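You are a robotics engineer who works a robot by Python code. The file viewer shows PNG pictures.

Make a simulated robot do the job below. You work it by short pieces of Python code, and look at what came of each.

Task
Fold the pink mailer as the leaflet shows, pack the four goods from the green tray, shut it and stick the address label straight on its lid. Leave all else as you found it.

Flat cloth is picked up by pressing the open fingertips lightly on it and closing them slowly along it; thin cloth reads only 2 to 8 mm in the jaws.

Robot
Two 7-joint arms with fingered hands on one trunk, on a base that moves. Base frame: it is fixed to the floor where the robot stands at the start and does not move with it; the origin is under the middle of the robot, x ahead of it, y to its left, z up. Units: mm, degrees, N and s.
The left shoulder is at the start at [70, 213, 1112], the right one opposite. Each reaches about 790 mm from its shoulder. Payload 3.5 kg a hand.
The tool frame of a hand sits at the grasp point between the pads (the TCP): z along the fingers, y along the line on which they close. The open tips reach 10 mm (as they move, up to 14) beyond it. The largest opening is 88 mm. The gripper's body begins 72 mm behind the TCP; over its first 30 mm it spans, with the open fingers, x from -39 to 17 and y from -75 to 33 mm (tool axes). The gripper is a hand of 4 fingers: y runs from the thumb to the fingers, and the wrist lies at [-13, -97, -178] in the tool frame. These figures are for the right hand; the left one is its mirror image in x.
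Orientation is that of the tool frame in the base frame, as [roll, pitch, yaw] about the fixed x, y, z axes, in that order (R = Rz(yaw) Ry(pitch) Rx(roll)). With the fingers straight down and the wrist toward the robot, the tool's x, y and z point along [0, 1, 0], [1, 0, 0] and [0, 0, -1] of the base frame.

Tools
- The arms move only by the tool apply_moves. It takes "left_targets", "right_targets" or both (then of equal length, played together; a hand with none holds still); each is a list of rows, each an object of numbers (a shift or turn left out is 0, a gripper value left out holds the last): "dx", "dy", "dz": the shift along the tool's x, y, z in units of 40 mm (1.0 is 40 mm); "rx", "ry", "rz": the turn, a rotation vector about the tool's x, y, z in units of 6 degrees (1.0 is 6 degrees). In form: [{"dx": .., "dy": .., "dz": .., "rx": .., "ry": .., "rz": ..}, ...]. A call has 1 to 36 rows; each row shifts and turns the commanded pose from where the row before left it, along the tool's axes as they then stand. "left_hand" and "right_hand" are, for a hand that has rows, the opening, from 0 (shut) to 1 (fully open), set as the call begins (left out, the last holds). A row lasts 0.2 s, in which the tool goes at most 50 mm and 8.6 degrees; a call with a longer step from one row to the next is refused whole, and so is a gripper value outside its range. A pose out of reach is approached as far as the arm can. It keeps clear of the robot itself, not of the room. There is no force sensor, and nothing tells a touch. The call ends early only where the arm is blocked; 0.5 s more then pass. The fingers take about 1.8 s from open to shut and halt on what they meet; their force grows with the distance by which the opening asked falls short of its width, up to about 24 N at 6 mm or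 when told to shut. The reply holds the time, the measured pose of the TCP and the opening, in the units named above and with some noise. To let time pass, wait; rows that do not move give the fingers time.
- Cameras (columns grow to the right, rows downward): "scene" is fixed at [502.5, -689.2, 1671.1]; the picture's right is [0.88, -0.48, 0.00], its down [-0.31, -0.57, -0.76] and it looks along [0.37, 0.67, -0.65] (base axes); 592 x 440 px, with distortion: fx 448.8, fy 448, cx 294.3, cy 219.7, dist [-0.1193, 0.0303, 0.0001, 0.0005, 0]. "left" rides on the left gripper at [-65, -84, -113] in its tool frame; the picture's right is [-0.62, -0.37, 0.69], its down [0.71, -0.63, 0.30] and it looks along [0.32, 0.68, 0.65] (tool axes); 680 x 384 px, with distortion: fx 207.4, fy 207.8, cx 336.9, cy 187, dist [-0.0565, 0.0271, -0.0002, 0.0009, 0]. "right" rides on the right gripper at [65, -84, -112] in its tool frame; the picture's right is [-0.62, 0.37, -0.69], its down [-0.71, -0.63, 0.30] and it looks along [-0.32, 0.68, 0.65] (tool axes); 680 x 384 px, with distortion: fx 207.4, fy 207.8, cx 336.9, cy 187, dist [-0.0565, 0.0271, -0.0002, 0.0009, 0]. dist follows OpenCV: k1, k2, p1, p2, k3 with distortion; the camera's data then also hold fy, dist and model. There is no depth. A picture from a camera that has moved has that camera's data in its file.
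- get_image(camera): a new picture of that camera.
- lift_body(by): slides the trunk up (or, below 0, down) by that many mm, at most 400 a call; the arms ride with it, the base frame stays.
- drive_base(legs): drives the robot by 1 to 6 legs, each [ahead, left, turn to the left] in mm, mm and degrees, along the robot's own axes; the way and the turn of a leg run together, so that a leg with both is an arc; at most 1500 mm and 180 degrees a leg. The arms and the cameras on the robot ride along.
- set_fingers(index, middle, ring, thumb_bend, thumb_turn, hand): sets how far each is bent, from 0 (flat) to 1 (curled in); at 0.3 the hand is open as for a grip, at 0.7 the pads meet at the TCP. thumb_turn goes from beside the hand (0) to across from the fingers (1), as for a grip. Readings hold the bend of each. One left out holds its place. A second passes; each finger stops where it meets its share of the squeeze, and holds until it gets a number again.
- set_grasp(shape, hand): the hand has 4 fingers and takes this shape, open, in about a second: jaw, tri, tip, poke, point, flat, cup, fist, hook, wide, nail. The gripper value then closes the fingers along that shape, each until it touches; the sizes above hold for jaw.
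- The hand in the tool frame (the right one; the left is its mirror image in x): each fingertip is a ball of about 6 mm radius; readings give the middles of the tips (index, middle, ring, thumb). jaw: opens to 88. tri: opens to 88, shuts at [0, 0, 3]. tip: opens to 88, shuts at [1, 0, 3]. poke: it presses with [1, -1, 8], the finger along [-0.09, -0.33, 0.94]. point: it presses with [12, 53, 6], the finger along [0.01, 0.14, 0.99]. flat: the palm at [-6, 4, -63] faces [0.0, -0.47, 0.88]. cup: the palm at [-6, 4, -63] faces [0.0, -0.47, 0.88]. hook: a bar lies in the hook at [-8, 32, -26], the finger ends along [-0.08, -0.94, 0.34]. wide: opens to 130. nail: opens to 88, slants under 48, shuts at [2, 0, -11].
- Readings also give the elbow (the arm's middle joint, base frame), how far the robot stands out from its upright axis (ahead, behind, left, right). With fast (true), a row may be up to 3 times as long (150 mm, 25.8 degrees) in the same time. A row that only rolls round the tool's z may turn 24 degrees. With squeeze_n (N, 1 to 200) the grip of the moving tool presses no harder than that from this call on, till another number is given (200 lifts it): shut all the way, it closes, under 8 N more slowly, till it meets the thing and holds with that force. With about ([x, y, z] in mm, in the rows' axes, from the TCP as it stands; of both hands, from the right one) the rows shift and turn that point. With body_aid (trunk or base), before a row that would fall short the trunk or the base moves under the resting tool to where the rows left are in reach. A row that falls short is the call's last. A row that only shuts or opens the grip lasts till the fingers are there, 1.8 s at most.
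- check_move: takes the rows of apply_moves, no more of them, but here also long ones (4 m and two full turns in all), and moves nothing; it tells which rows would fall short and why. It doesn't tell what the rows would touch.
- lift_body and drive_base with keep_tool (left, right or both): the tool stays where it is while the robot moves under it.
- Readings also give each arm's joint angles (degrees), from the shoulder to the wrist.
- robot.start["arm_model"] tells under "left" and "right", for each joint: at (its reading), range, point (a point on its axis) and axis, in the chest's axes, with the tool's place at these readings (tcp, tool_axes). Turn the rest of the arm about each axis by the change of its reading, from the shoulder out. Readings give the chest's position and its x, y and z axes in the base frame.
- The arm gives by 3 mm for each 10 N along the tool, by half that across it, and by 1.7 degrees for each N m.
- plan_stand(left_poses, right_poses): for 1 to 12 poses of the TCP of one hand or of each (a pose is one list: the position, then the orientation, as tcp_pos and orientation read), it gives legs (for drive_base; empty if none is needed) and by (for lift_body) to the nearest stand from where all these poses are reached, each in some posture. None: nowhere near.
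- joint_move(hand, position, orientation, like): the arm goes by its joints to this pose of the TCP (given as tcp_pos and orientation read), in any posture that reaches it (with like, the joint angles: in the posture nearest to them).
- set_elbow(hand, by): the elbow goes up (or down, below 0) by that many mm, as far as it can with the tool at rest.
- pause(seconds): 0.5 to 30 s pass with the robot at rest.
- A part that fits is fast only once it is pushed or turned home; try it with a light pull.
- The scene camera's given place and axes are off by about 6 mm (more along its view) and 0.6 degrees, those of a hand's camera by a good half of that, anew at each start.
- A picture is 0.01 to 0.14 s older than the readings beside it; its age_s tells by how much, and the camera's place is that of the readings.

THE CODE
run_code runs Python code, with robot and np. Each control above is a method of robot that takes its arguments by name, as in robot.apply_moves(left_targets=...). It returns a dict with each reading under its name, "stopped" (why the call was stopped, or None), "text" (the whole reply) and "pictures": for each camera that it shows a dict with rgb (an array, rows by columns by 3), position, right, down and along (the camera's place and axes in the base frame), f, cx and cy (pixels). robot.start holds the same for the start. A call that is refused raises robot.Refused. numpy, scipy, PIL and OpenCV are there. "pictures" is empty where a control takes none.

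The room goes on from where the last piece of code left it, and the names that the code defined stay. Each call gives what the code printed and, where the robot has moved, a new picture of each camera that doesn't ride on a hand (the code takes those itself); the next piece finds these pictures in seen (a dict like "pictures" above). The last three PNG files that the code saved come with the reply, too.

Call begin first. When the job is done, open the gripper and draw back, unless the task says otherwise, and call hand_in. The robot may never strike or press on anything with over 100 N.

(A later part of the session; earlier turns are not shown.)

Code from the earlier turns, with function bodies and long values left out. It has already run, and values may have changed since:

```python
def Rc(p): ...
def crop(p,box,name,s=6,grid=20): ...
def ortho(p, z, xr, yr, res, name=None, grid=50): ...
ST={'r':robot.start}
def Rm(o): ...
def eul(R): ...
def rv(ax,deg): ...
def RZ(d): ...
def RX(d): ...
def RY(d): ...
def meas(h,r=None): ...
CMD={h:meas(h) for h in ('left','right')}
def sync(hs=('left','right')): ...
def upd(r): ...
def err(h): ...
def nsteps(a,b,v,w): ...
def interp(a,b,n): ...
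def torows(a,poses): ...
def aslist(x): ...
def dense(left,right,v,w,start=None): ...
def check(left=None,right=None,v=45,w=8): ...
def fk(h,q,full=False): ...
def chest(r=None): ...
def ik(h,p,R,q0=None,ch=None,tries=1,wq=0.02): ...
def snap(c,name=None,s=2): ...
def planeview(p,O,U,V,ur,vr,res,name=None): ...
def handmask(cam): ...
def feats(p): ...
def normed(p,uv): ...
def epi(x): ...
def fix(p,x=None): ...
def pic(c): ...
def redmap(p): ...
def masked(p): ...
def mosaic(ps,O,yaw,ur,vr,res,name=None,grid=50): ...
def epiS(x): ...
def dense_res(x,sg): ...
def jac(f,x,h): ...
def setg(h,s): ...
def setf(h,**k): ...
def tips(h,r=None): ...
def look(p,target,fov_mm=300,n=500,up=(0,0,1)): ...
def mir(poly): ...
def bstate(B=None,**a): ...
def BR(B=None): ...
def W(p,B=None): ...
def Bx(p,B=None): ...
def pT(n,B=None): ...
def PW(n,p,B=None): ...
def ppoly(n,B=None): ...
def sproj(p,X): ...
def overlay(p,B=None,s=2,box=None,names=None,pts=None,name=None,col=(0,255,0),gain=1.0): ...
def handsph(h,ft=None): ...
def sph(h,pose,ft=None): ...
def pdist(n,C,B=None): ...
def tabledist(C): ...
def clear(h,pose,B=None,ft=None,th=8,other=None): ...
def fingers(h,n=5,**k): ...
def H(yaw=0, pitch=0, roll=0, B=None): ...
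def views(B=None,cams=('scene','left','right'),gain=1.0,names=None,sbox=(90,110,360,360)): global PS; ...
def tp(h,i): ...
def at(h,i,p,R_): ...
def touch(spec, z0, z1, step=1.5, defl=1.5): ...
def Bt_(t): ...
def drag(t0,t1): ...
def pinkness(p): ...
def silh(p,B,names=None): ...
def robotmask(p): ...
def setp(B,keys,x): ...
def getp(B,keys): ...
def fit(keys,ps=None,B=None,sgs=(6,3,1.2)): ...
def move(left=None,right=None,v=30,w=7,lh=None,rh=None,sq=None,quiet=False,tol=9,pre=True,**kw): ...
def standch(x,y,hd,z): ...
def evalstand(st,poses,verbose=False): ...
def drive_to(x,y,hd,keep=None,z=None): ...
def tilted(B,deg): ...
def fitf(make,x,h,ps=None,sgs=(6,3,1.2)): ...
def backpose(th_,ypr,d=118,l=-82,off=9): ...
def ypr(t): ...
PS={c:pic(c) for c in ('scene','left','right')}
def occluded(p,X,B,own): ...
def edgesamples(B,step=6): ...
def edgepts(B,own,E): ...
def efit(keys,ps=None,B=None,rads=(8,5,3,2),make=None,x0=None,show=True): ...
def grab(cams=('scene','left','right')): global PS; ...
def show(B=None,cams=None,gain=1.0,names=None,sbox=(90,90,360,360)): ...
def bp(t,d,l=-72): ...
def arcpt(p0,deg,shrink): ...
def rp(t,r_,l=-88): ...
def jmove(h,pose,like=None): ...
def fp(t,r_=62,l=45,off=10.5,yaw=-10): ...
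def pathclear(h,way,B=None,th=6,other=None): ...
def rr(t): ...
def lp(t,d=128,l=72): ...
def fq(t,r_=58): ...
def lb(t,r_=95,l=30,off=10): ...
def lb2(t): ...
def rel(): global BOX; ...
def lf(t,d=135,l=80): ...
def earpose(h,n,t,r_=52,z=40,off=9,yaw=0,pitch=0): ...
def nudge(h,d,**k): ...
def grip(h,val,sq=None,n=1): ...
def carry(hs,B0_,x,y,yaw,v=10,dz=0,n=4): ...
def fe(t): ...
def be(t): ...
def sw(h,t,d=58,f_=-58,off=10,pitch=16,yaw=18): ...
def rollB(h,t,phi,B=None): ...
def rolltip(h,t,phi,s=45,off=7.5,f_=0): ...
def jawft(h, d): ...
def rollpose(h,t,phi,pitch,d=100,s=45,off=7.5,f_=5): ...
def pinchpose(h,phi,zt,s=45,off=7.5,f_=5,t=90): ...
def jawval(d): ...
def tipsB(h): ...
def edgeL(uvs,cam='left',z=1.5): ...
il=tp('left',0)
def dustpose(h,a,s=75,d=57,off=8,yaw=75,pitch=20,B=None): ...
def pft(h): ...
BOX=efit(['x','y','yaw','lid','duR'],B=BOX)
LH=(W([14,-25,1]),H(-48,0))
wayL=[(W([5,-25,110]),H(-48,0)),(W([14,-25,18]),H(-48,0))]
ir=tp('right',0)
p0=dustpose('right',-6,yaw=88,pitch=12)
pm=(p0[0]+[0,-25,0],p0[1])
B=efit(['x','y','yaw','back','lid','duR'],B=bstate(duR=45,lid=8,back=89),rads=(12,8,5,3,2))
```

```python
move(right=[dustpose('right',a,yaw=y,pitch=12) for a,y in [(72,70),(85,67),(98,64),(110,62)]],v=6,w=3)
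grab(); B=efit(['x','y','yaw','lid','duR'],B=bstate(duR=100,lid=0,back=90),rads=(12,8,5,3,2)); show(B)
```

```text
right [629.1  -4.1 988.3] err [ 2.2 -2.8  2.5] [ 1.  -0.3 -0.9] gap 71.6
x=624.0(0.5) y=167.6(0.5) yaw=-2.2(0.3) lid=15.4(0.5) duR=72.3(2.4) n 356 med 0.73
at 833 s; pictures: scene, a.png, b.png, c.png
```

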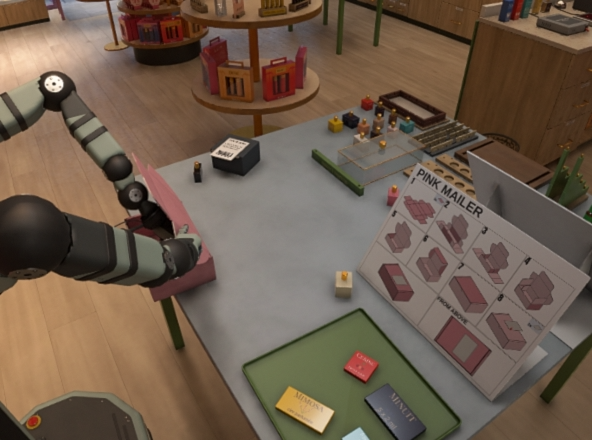

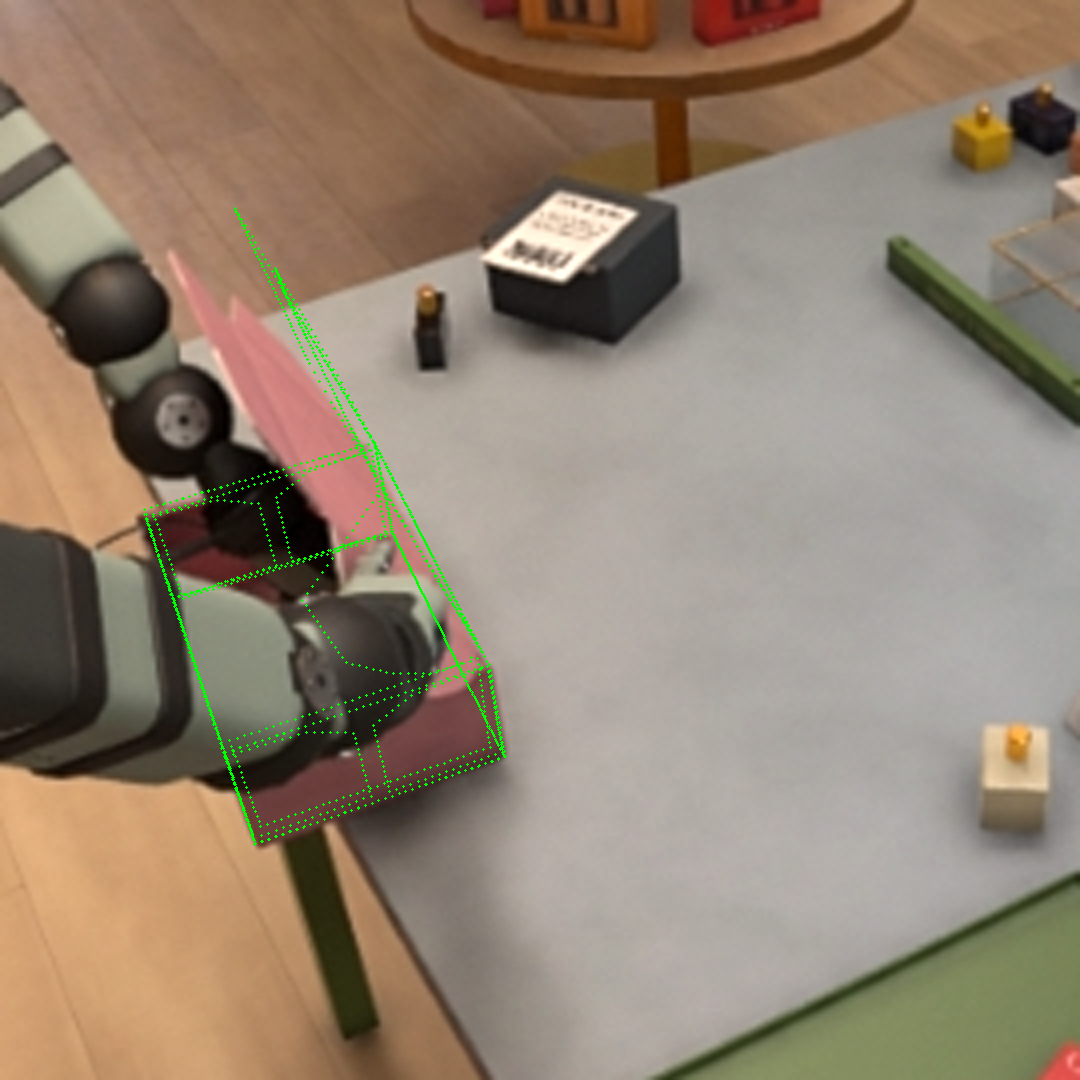

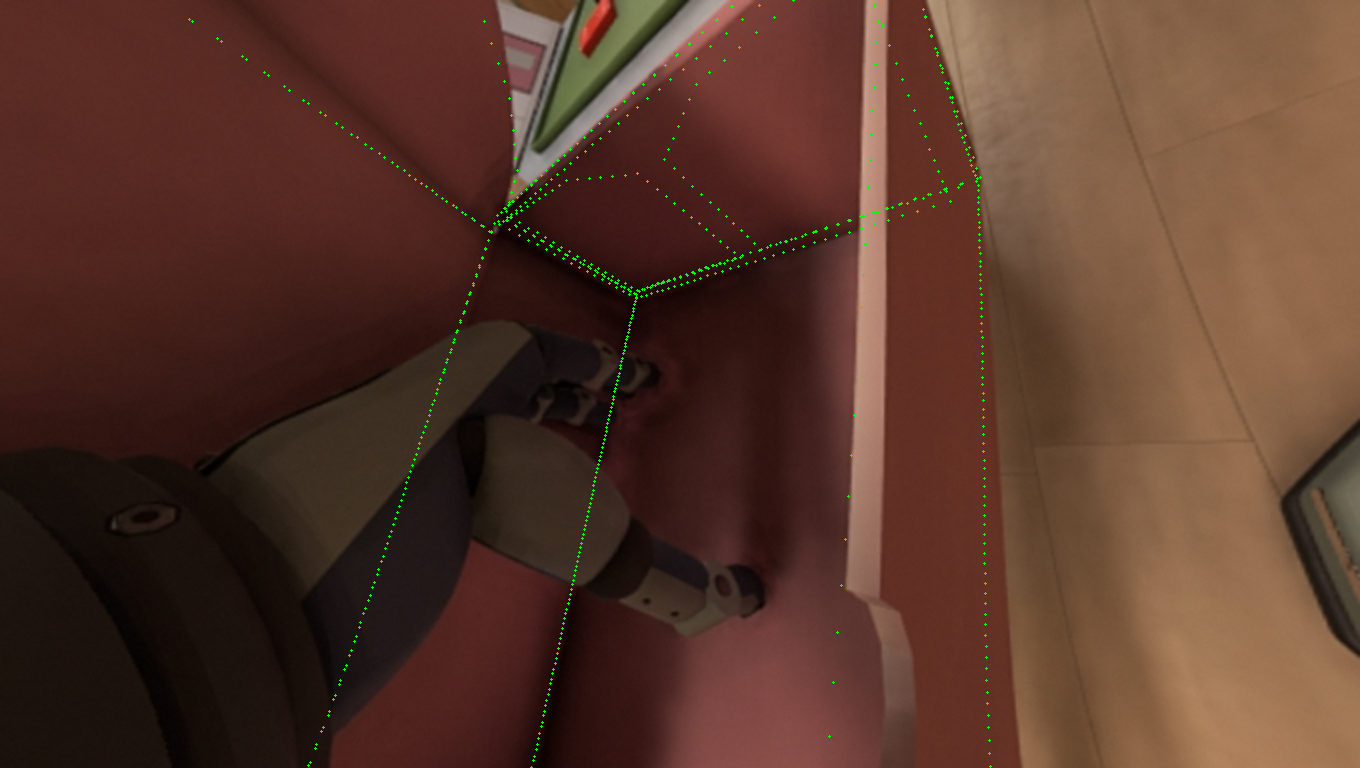

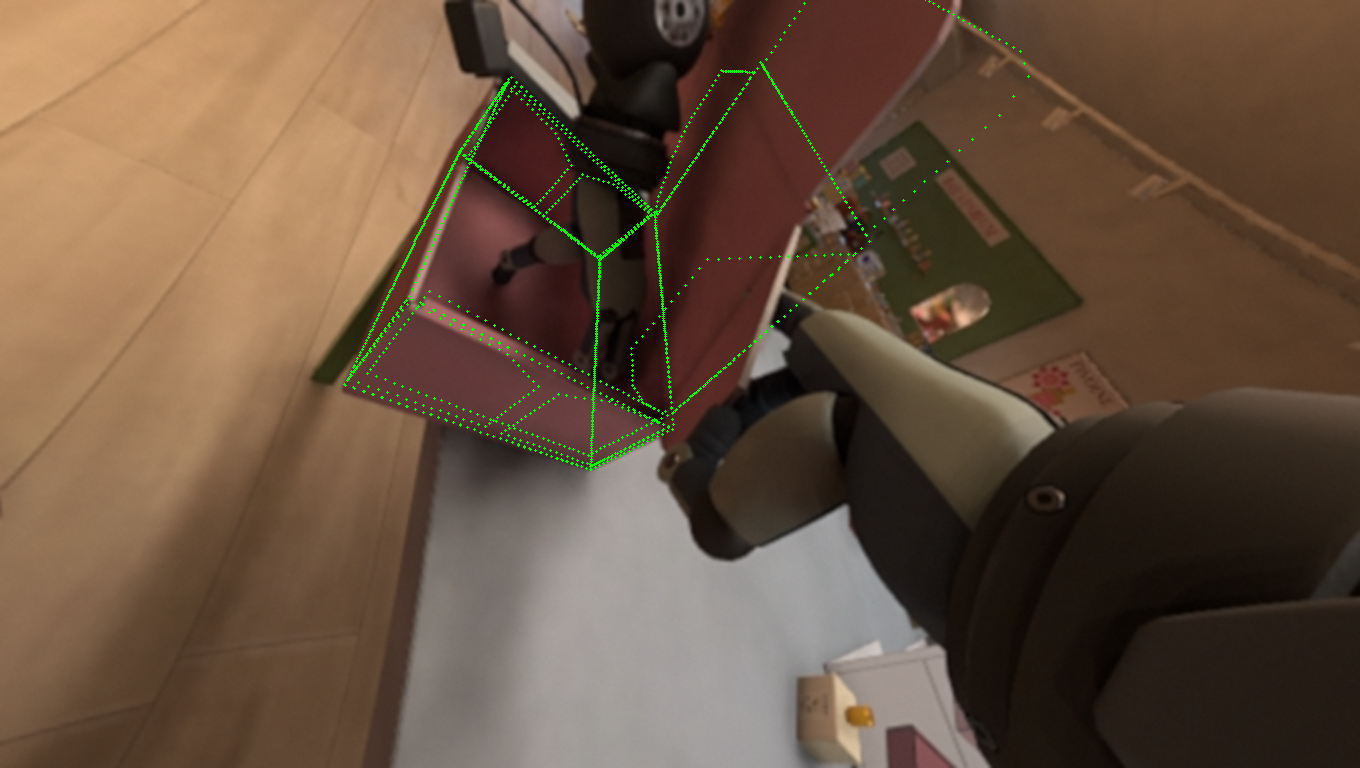

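```python
way=[dustpose('right',a,yaw=y,pitch=12) for a,y in [(90,66),(70,70),(45,77),(15,85),(-5,88)]]
move(right=way,v=12,w=4)
nudge('right',[-20,-60,0],v=20)
grab(); B=efit(['x','y','yaw','lid','duR'],B=bstate(duR=20,lid=5,back=90),rads=(12,8,5,3,2)); show(B)
```

```text
right [731.  -72.  982.4] err [1.1 0.1 0.7] [-0.2  0.  -0.1] gap 70.4
right [ 710.6 -132.5  982. ] err [ 0.7 -0.4  0.3] [0.  0.1 0.1] gap 70.3
x=625.8(0.2) y=172.0(0.4) yaw=-2.2(0.2) lid=13.7(0.2) duR=5.1(0.9) n 582 med 0.63
at 843 s; pictures: scene, a.png, b.png, c.png
```

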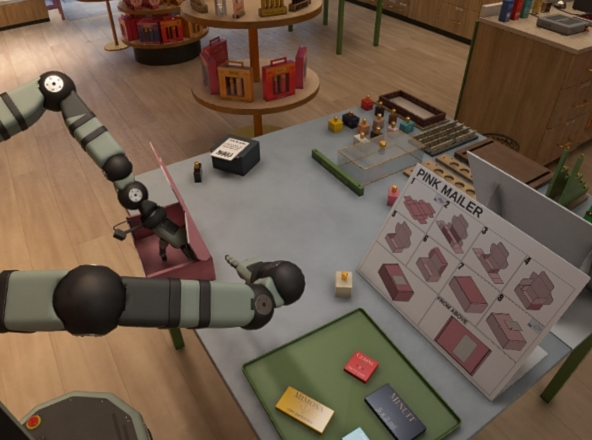

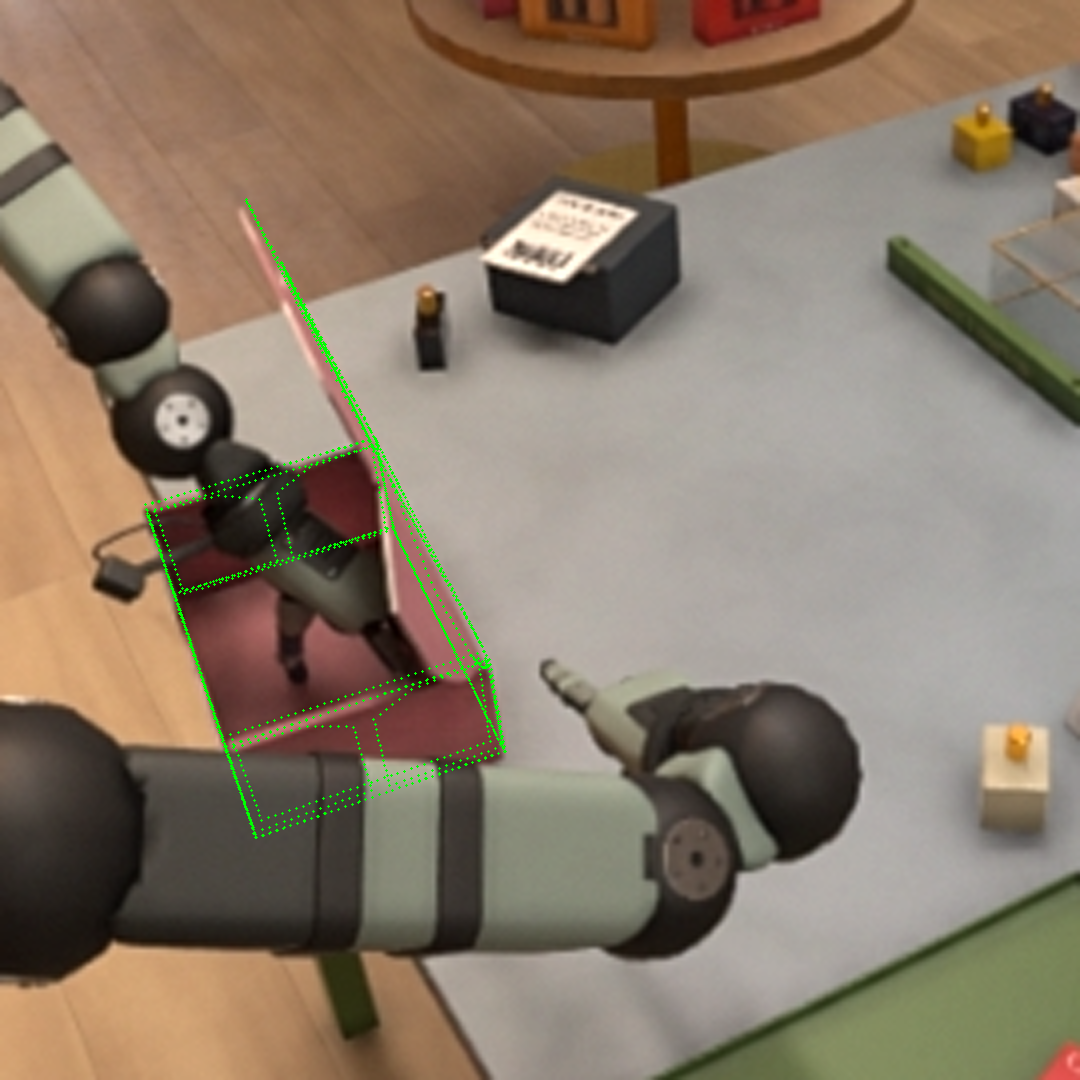

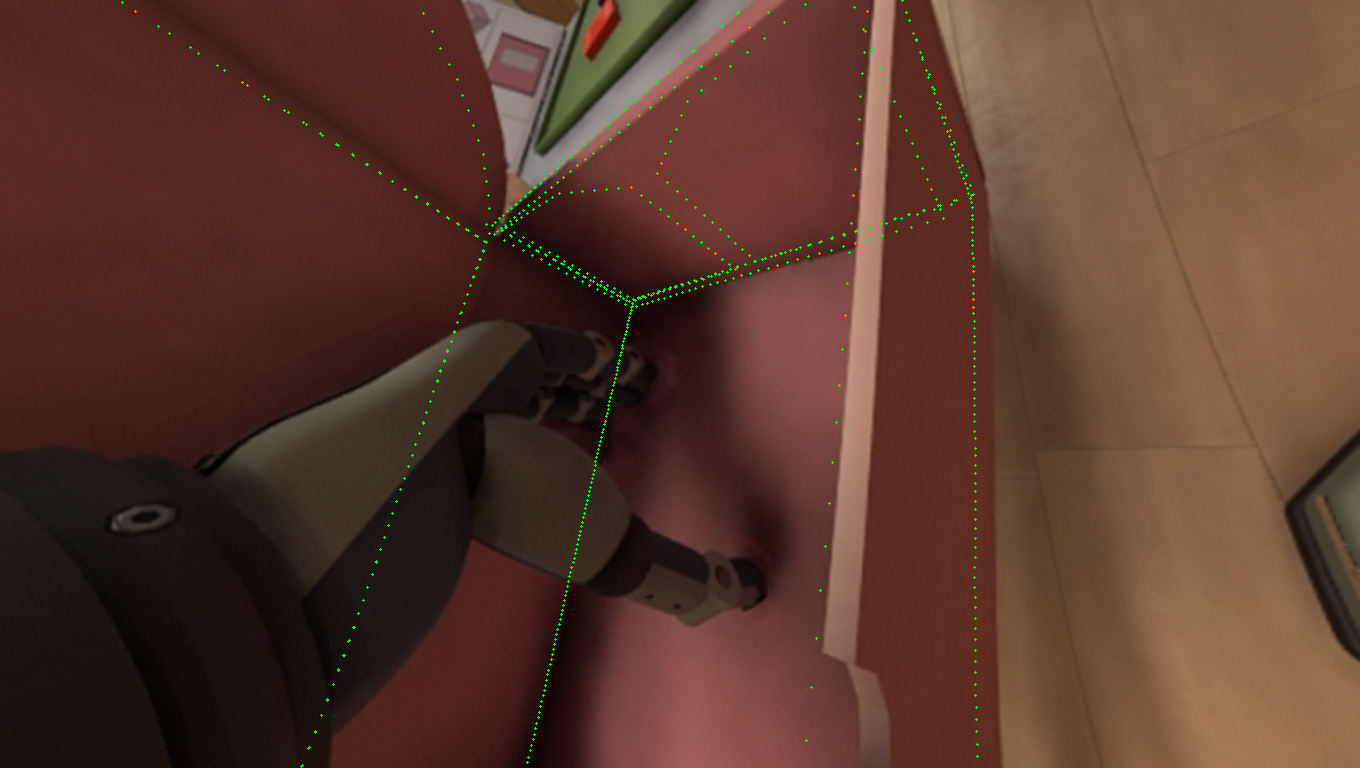

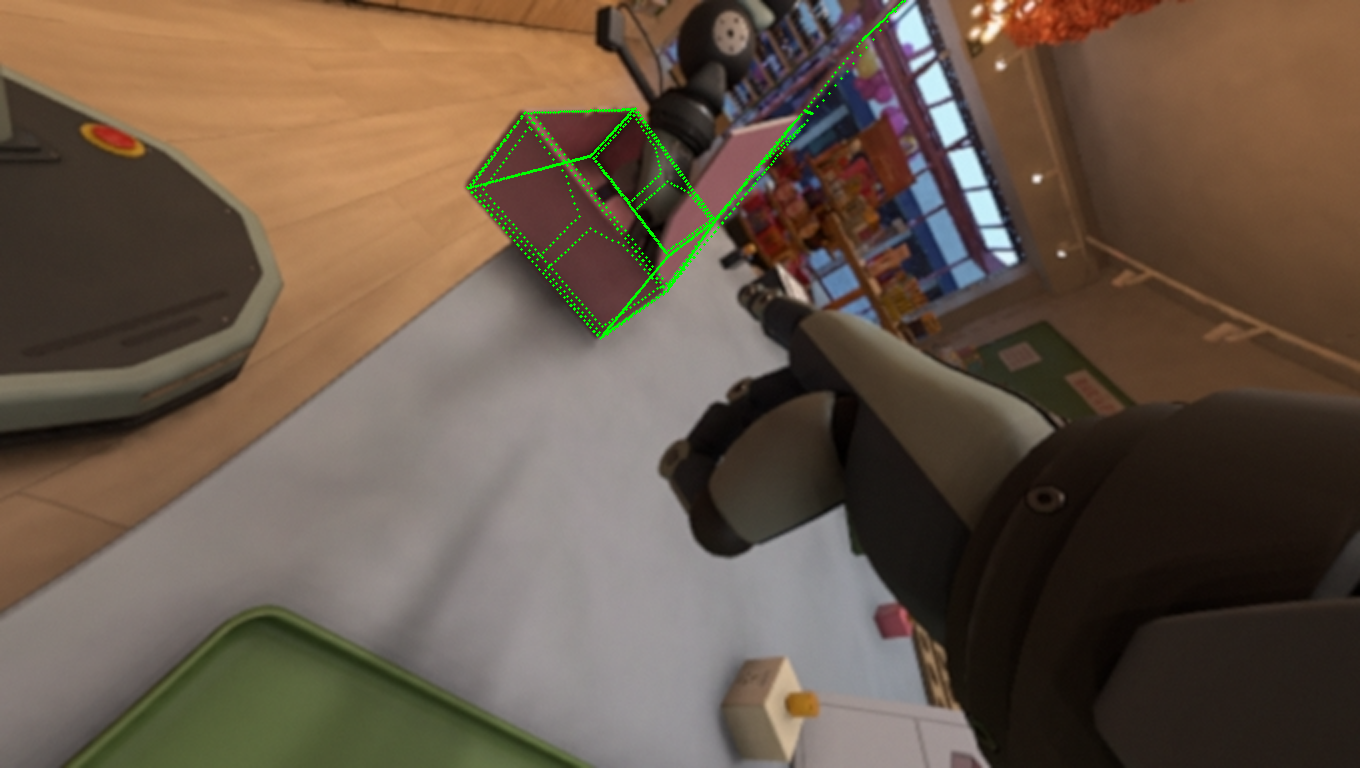

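```python
B0=bstate(duR=30,lid=14,back=90,front=90); B0['O']=np.array([625,171,861.5]); B0['yaw']=-2.5
BOX=efit(['x','y','yaw','lid','duR'],B=B0,rads=(5,3,2)); show(BOX)
def lidpose(h,tot,s=125,l=-80,off=7.5,yaw=20,pitch=30):
    return at(h,(ir if h=='right' else il),PW('lid',[156+s,l,off],bstate(back=90,lid=tot-90)),H(yaw,pitch))
for t in (115,104,90,75,62):
    p=lidpose('right',t); print(t,Bx(p[0]).round(),clear('right',p,bstate(lid=min(t,104)-90),other=(CMD['left'],None)))
print(evalstand((*ST['r']['robot x, y, heading'],ST['r']['chest position'][2]),[('right',lidpose('right',t)) for t in (115,90,62)],verbose=True))
```

```text
x=624.5(0.2) y=172.0(0.4) yaw=-2.2(0.2) lid=13.7(0.2) duR=35.8(4.3) n 533 med 0.54
115 [ -35. -108.  136.] {}
104 [ -13. -108.  145.] {'lid': ('index', -0.2)}
90 [  17. -108.  150.] {'lid': ('index', 1.5)}
75 [  50. -108.  148.] {'lid': ('index', 3.3)}
62 [  77. -108.  139.] {'lid': ('index', 4.7)}
right [  77.9   42.7   69.3  137.1  -26.9   75.8 -109.5] 0.1 7
right [ 71.7  42.3  98.8 128.   34.2  66.3 -68.2] 0.0 16
right [ 73.7  40.7  93.9 114.9  20.   56.5 -80.2] 0.0 29
6.877681509003111
at 843 s; pictures: a.png, b.png, c.png
```

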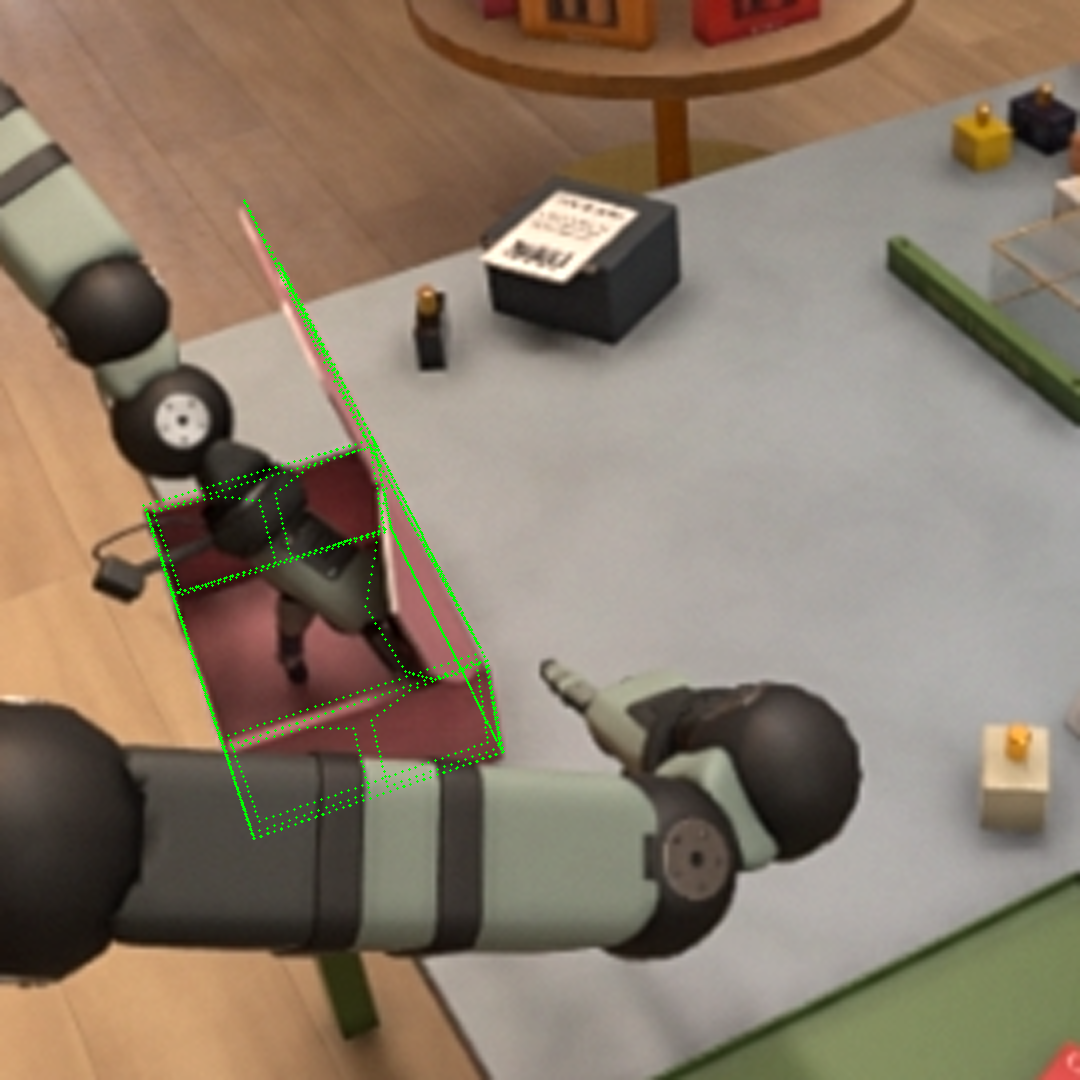

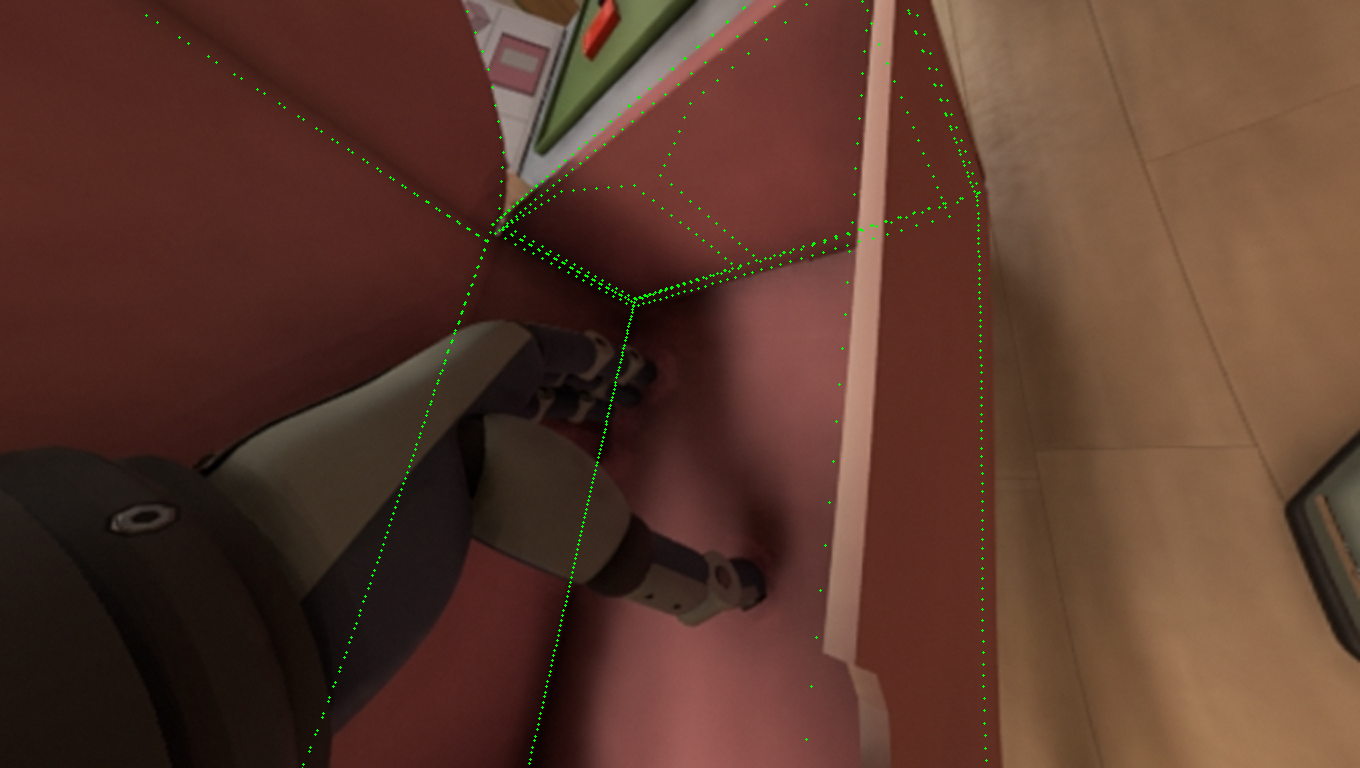

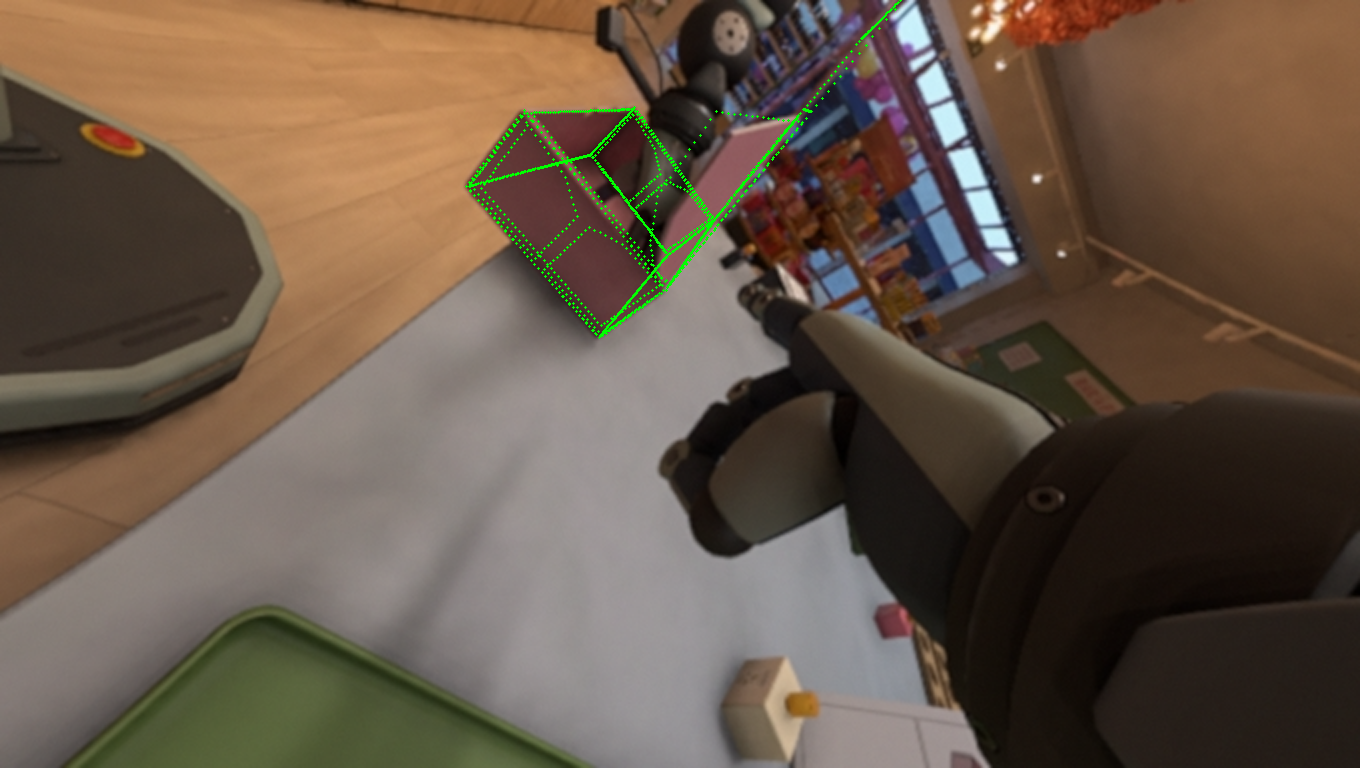

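```python
BOX=bstate(duR=22)
kw=dict(yaw=35,pitch=16,s=120,l=-78)
p0=lidpose('right',114,**kw)
way=[(W([10,-290,150]),H(65,12)),(p0[0]+[-5,-60,0],H(45,16)),p0]
print(pathclear('right',way,other=(CMD['left'],None)))
print(evalstand((*ST['r']['robot x, y, heading'],ST['r']['chest position'][2]),[('right',p) for p in way]+[('right',lidpose('right',62,**kw))],verbose=True))
move(right=way,v=22)
move(right=[lidpose('right',t,**kw) for t in (104,95,85,75,64)],v=9)
grab(); B=efit(['x','y','yaw','back','lid'],B=bstate(back=86,lid=-22),rads=(12,8,5,3,2)); overlay(PS['scene'],B,s=4,box=(90,90,360,360),name='c.png',gain=1.25)
move(right=[lidpose('right',t,**kw) for t in (75,85,95,108)],v=12)
grab(); B=efit(['x','y','yaw','back','lid'],B=bstate(back=86,lid=0),rads=(12,8,5,3,2)); show(B,cams=['scene','right'])
```

```text
{'duR': ('index', -2.4, 0.5172413793103449)}
right [140.5  41.2   1.4 105.9 -19.4 -26.4 -81.7] 0.0 29
right [141.3  33.4  10.2 132.  -14.7  18.  -65.8] 0.0 12
right [138.8  16.6  22.3 133.1  -2.7  35.2 -37.7] 0.0 11
right [131.6  14.8  21.9 109.2  -4.6  18.4 -38.8] 0.0 35
10.908246465791905
right [ 587.8   47.5 1012.8] err [-0.7 -0.8  3.5] [ 1.3 -1.1 -0.5] gap 65.6
right [ 689.3   44.8 1019.1] err [-0.7  0.5  5.2] [ 1.1 -0.7 -0.1] gap 68.8
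x=631.5(0.7) y=187.0(0.3) yaw=-5.6(0.3) back=81.8(1.3) lid=-18.1(1.9) n 375 med 0.63
right [ 599.7   49.2 1015.6] err [-0.3  1.4  1. ] [ 0.2 -0.3  0.3] gap 68.0
x=634.8(0.3) y=188.7(0.3) yaw=-6.8(0.2) back=89.8(1.5) lid=-0.5(2.7) n 436 med 0.54
at 860 s; pictures: scene, c.png, a.png, b.png
```

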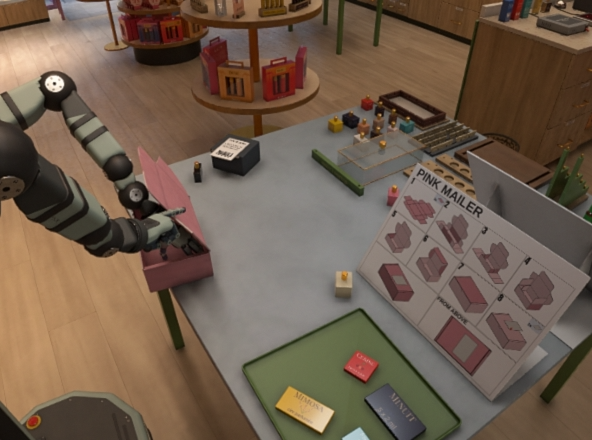

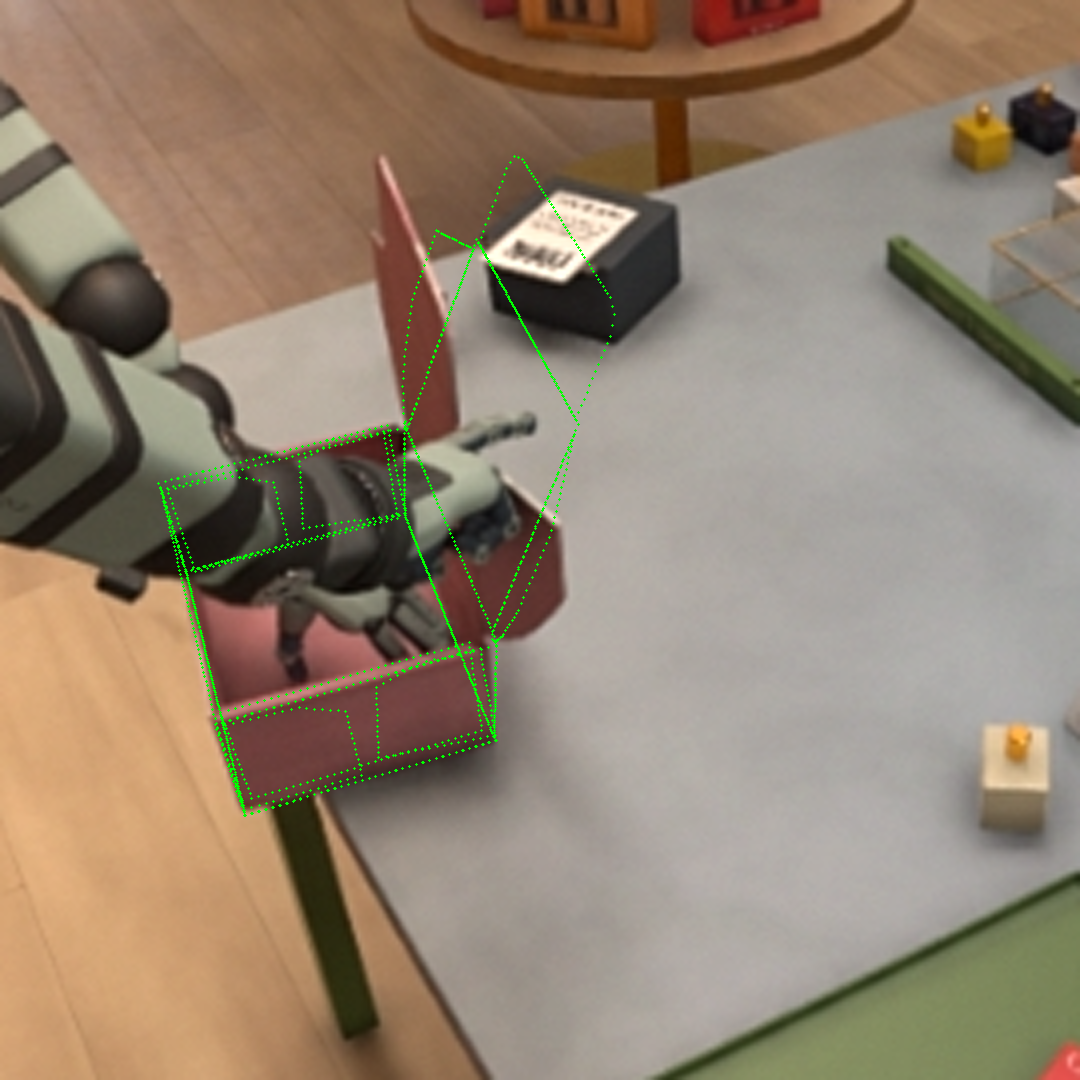

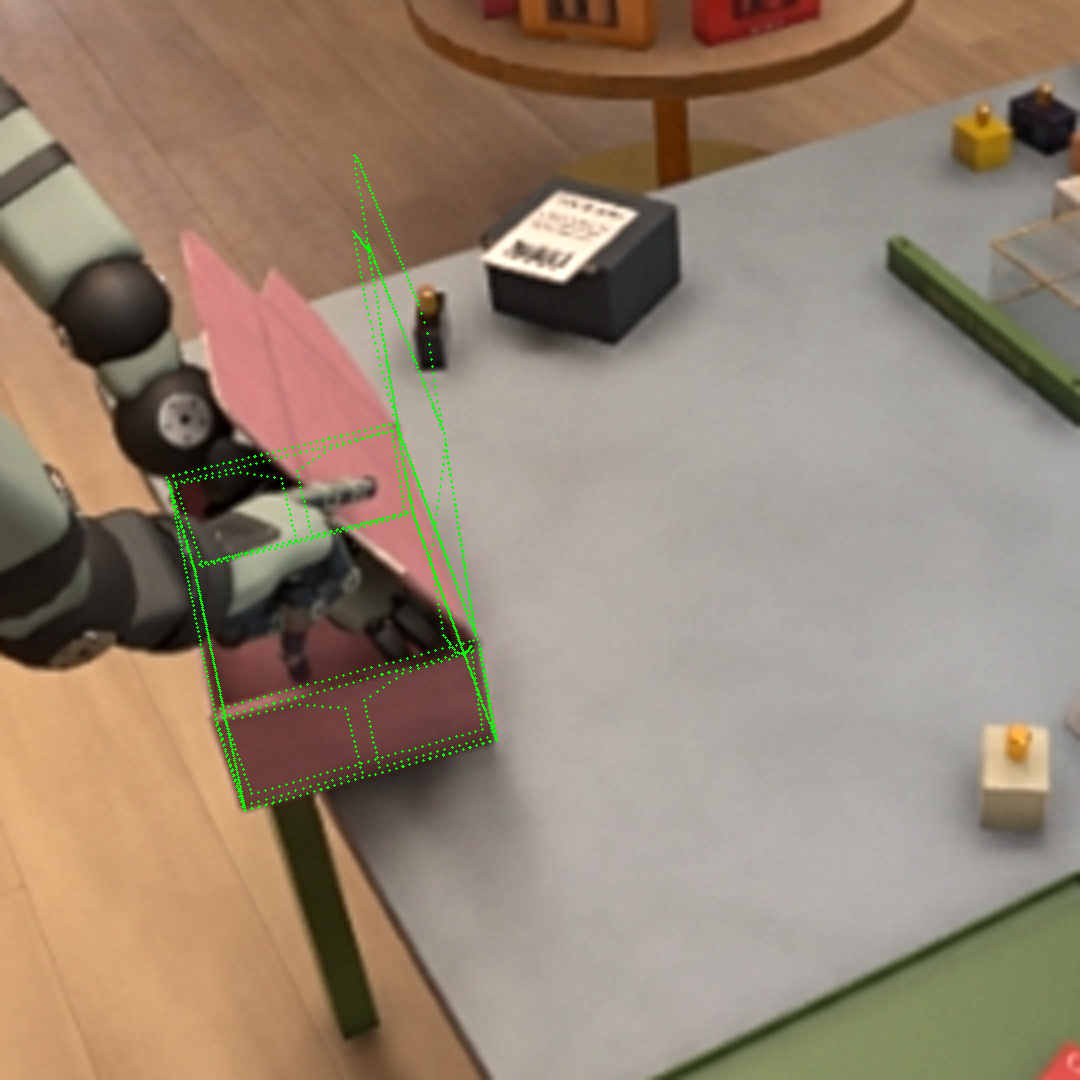

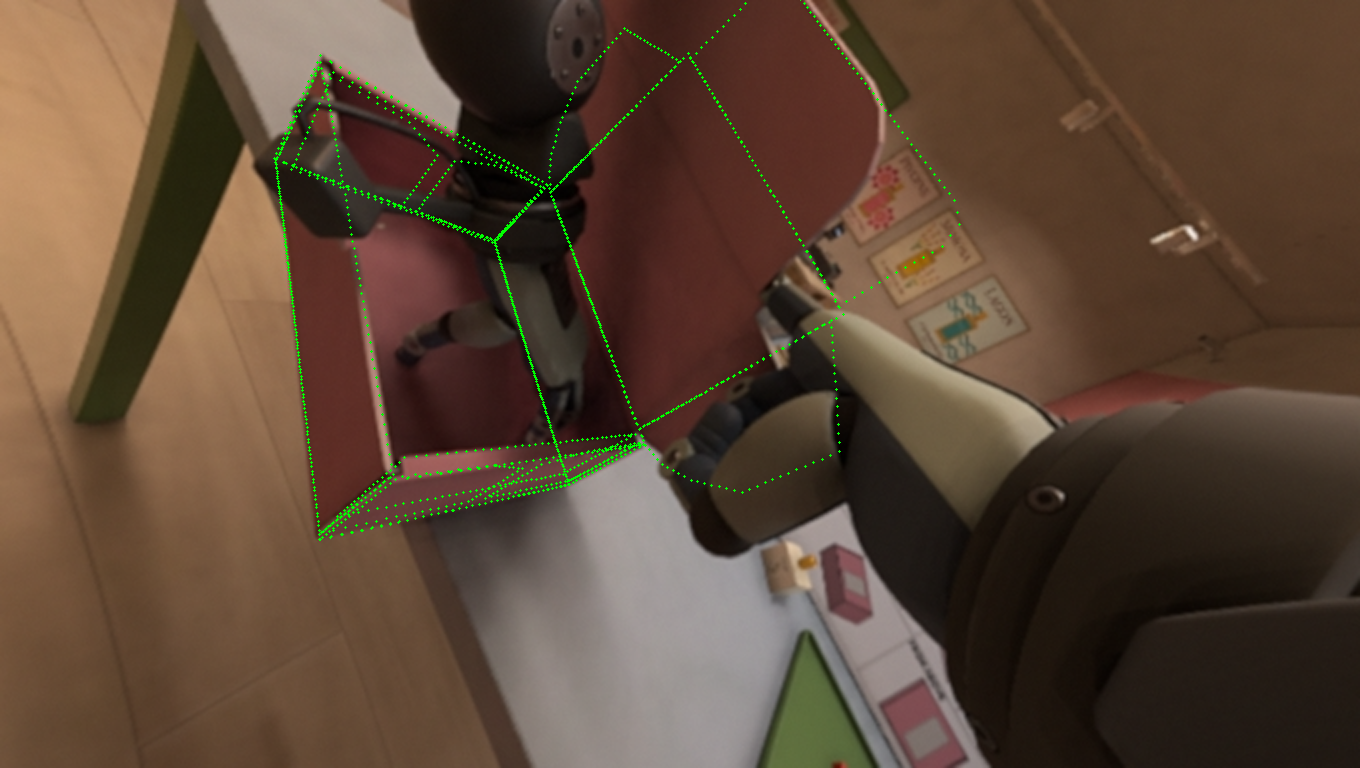

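```python
p=CMD['right']
move(right=[(p[0]+[0,-25,15],p[1]),(p[0]+[-10,-110,20],p[1])],v=12)
grab()
B0=bstate(duR=10,lid=20,back=90); B0['O']=np.array([634.8,188.7,861.5]); B0['yaw']=-6.8
B=efit(['x','y','yaw','lid','duR'],B=B0,rads=(12,8,5,3,2)); show(B)
```

```text
right [ 590.5  -63.6 1034.8] err [ 0.5 -1.4  0.2] [ 0.  -0.2  0.2] gap 69.9
x=633.6(0.3) y=189.4(0.4) yaw=-7.2(0.2) lid=17.4(0.3) duR=-17.7(1.1) n 465 med 0.34
at 867 s; pictures: scene, a.png, b.png, c.png
```

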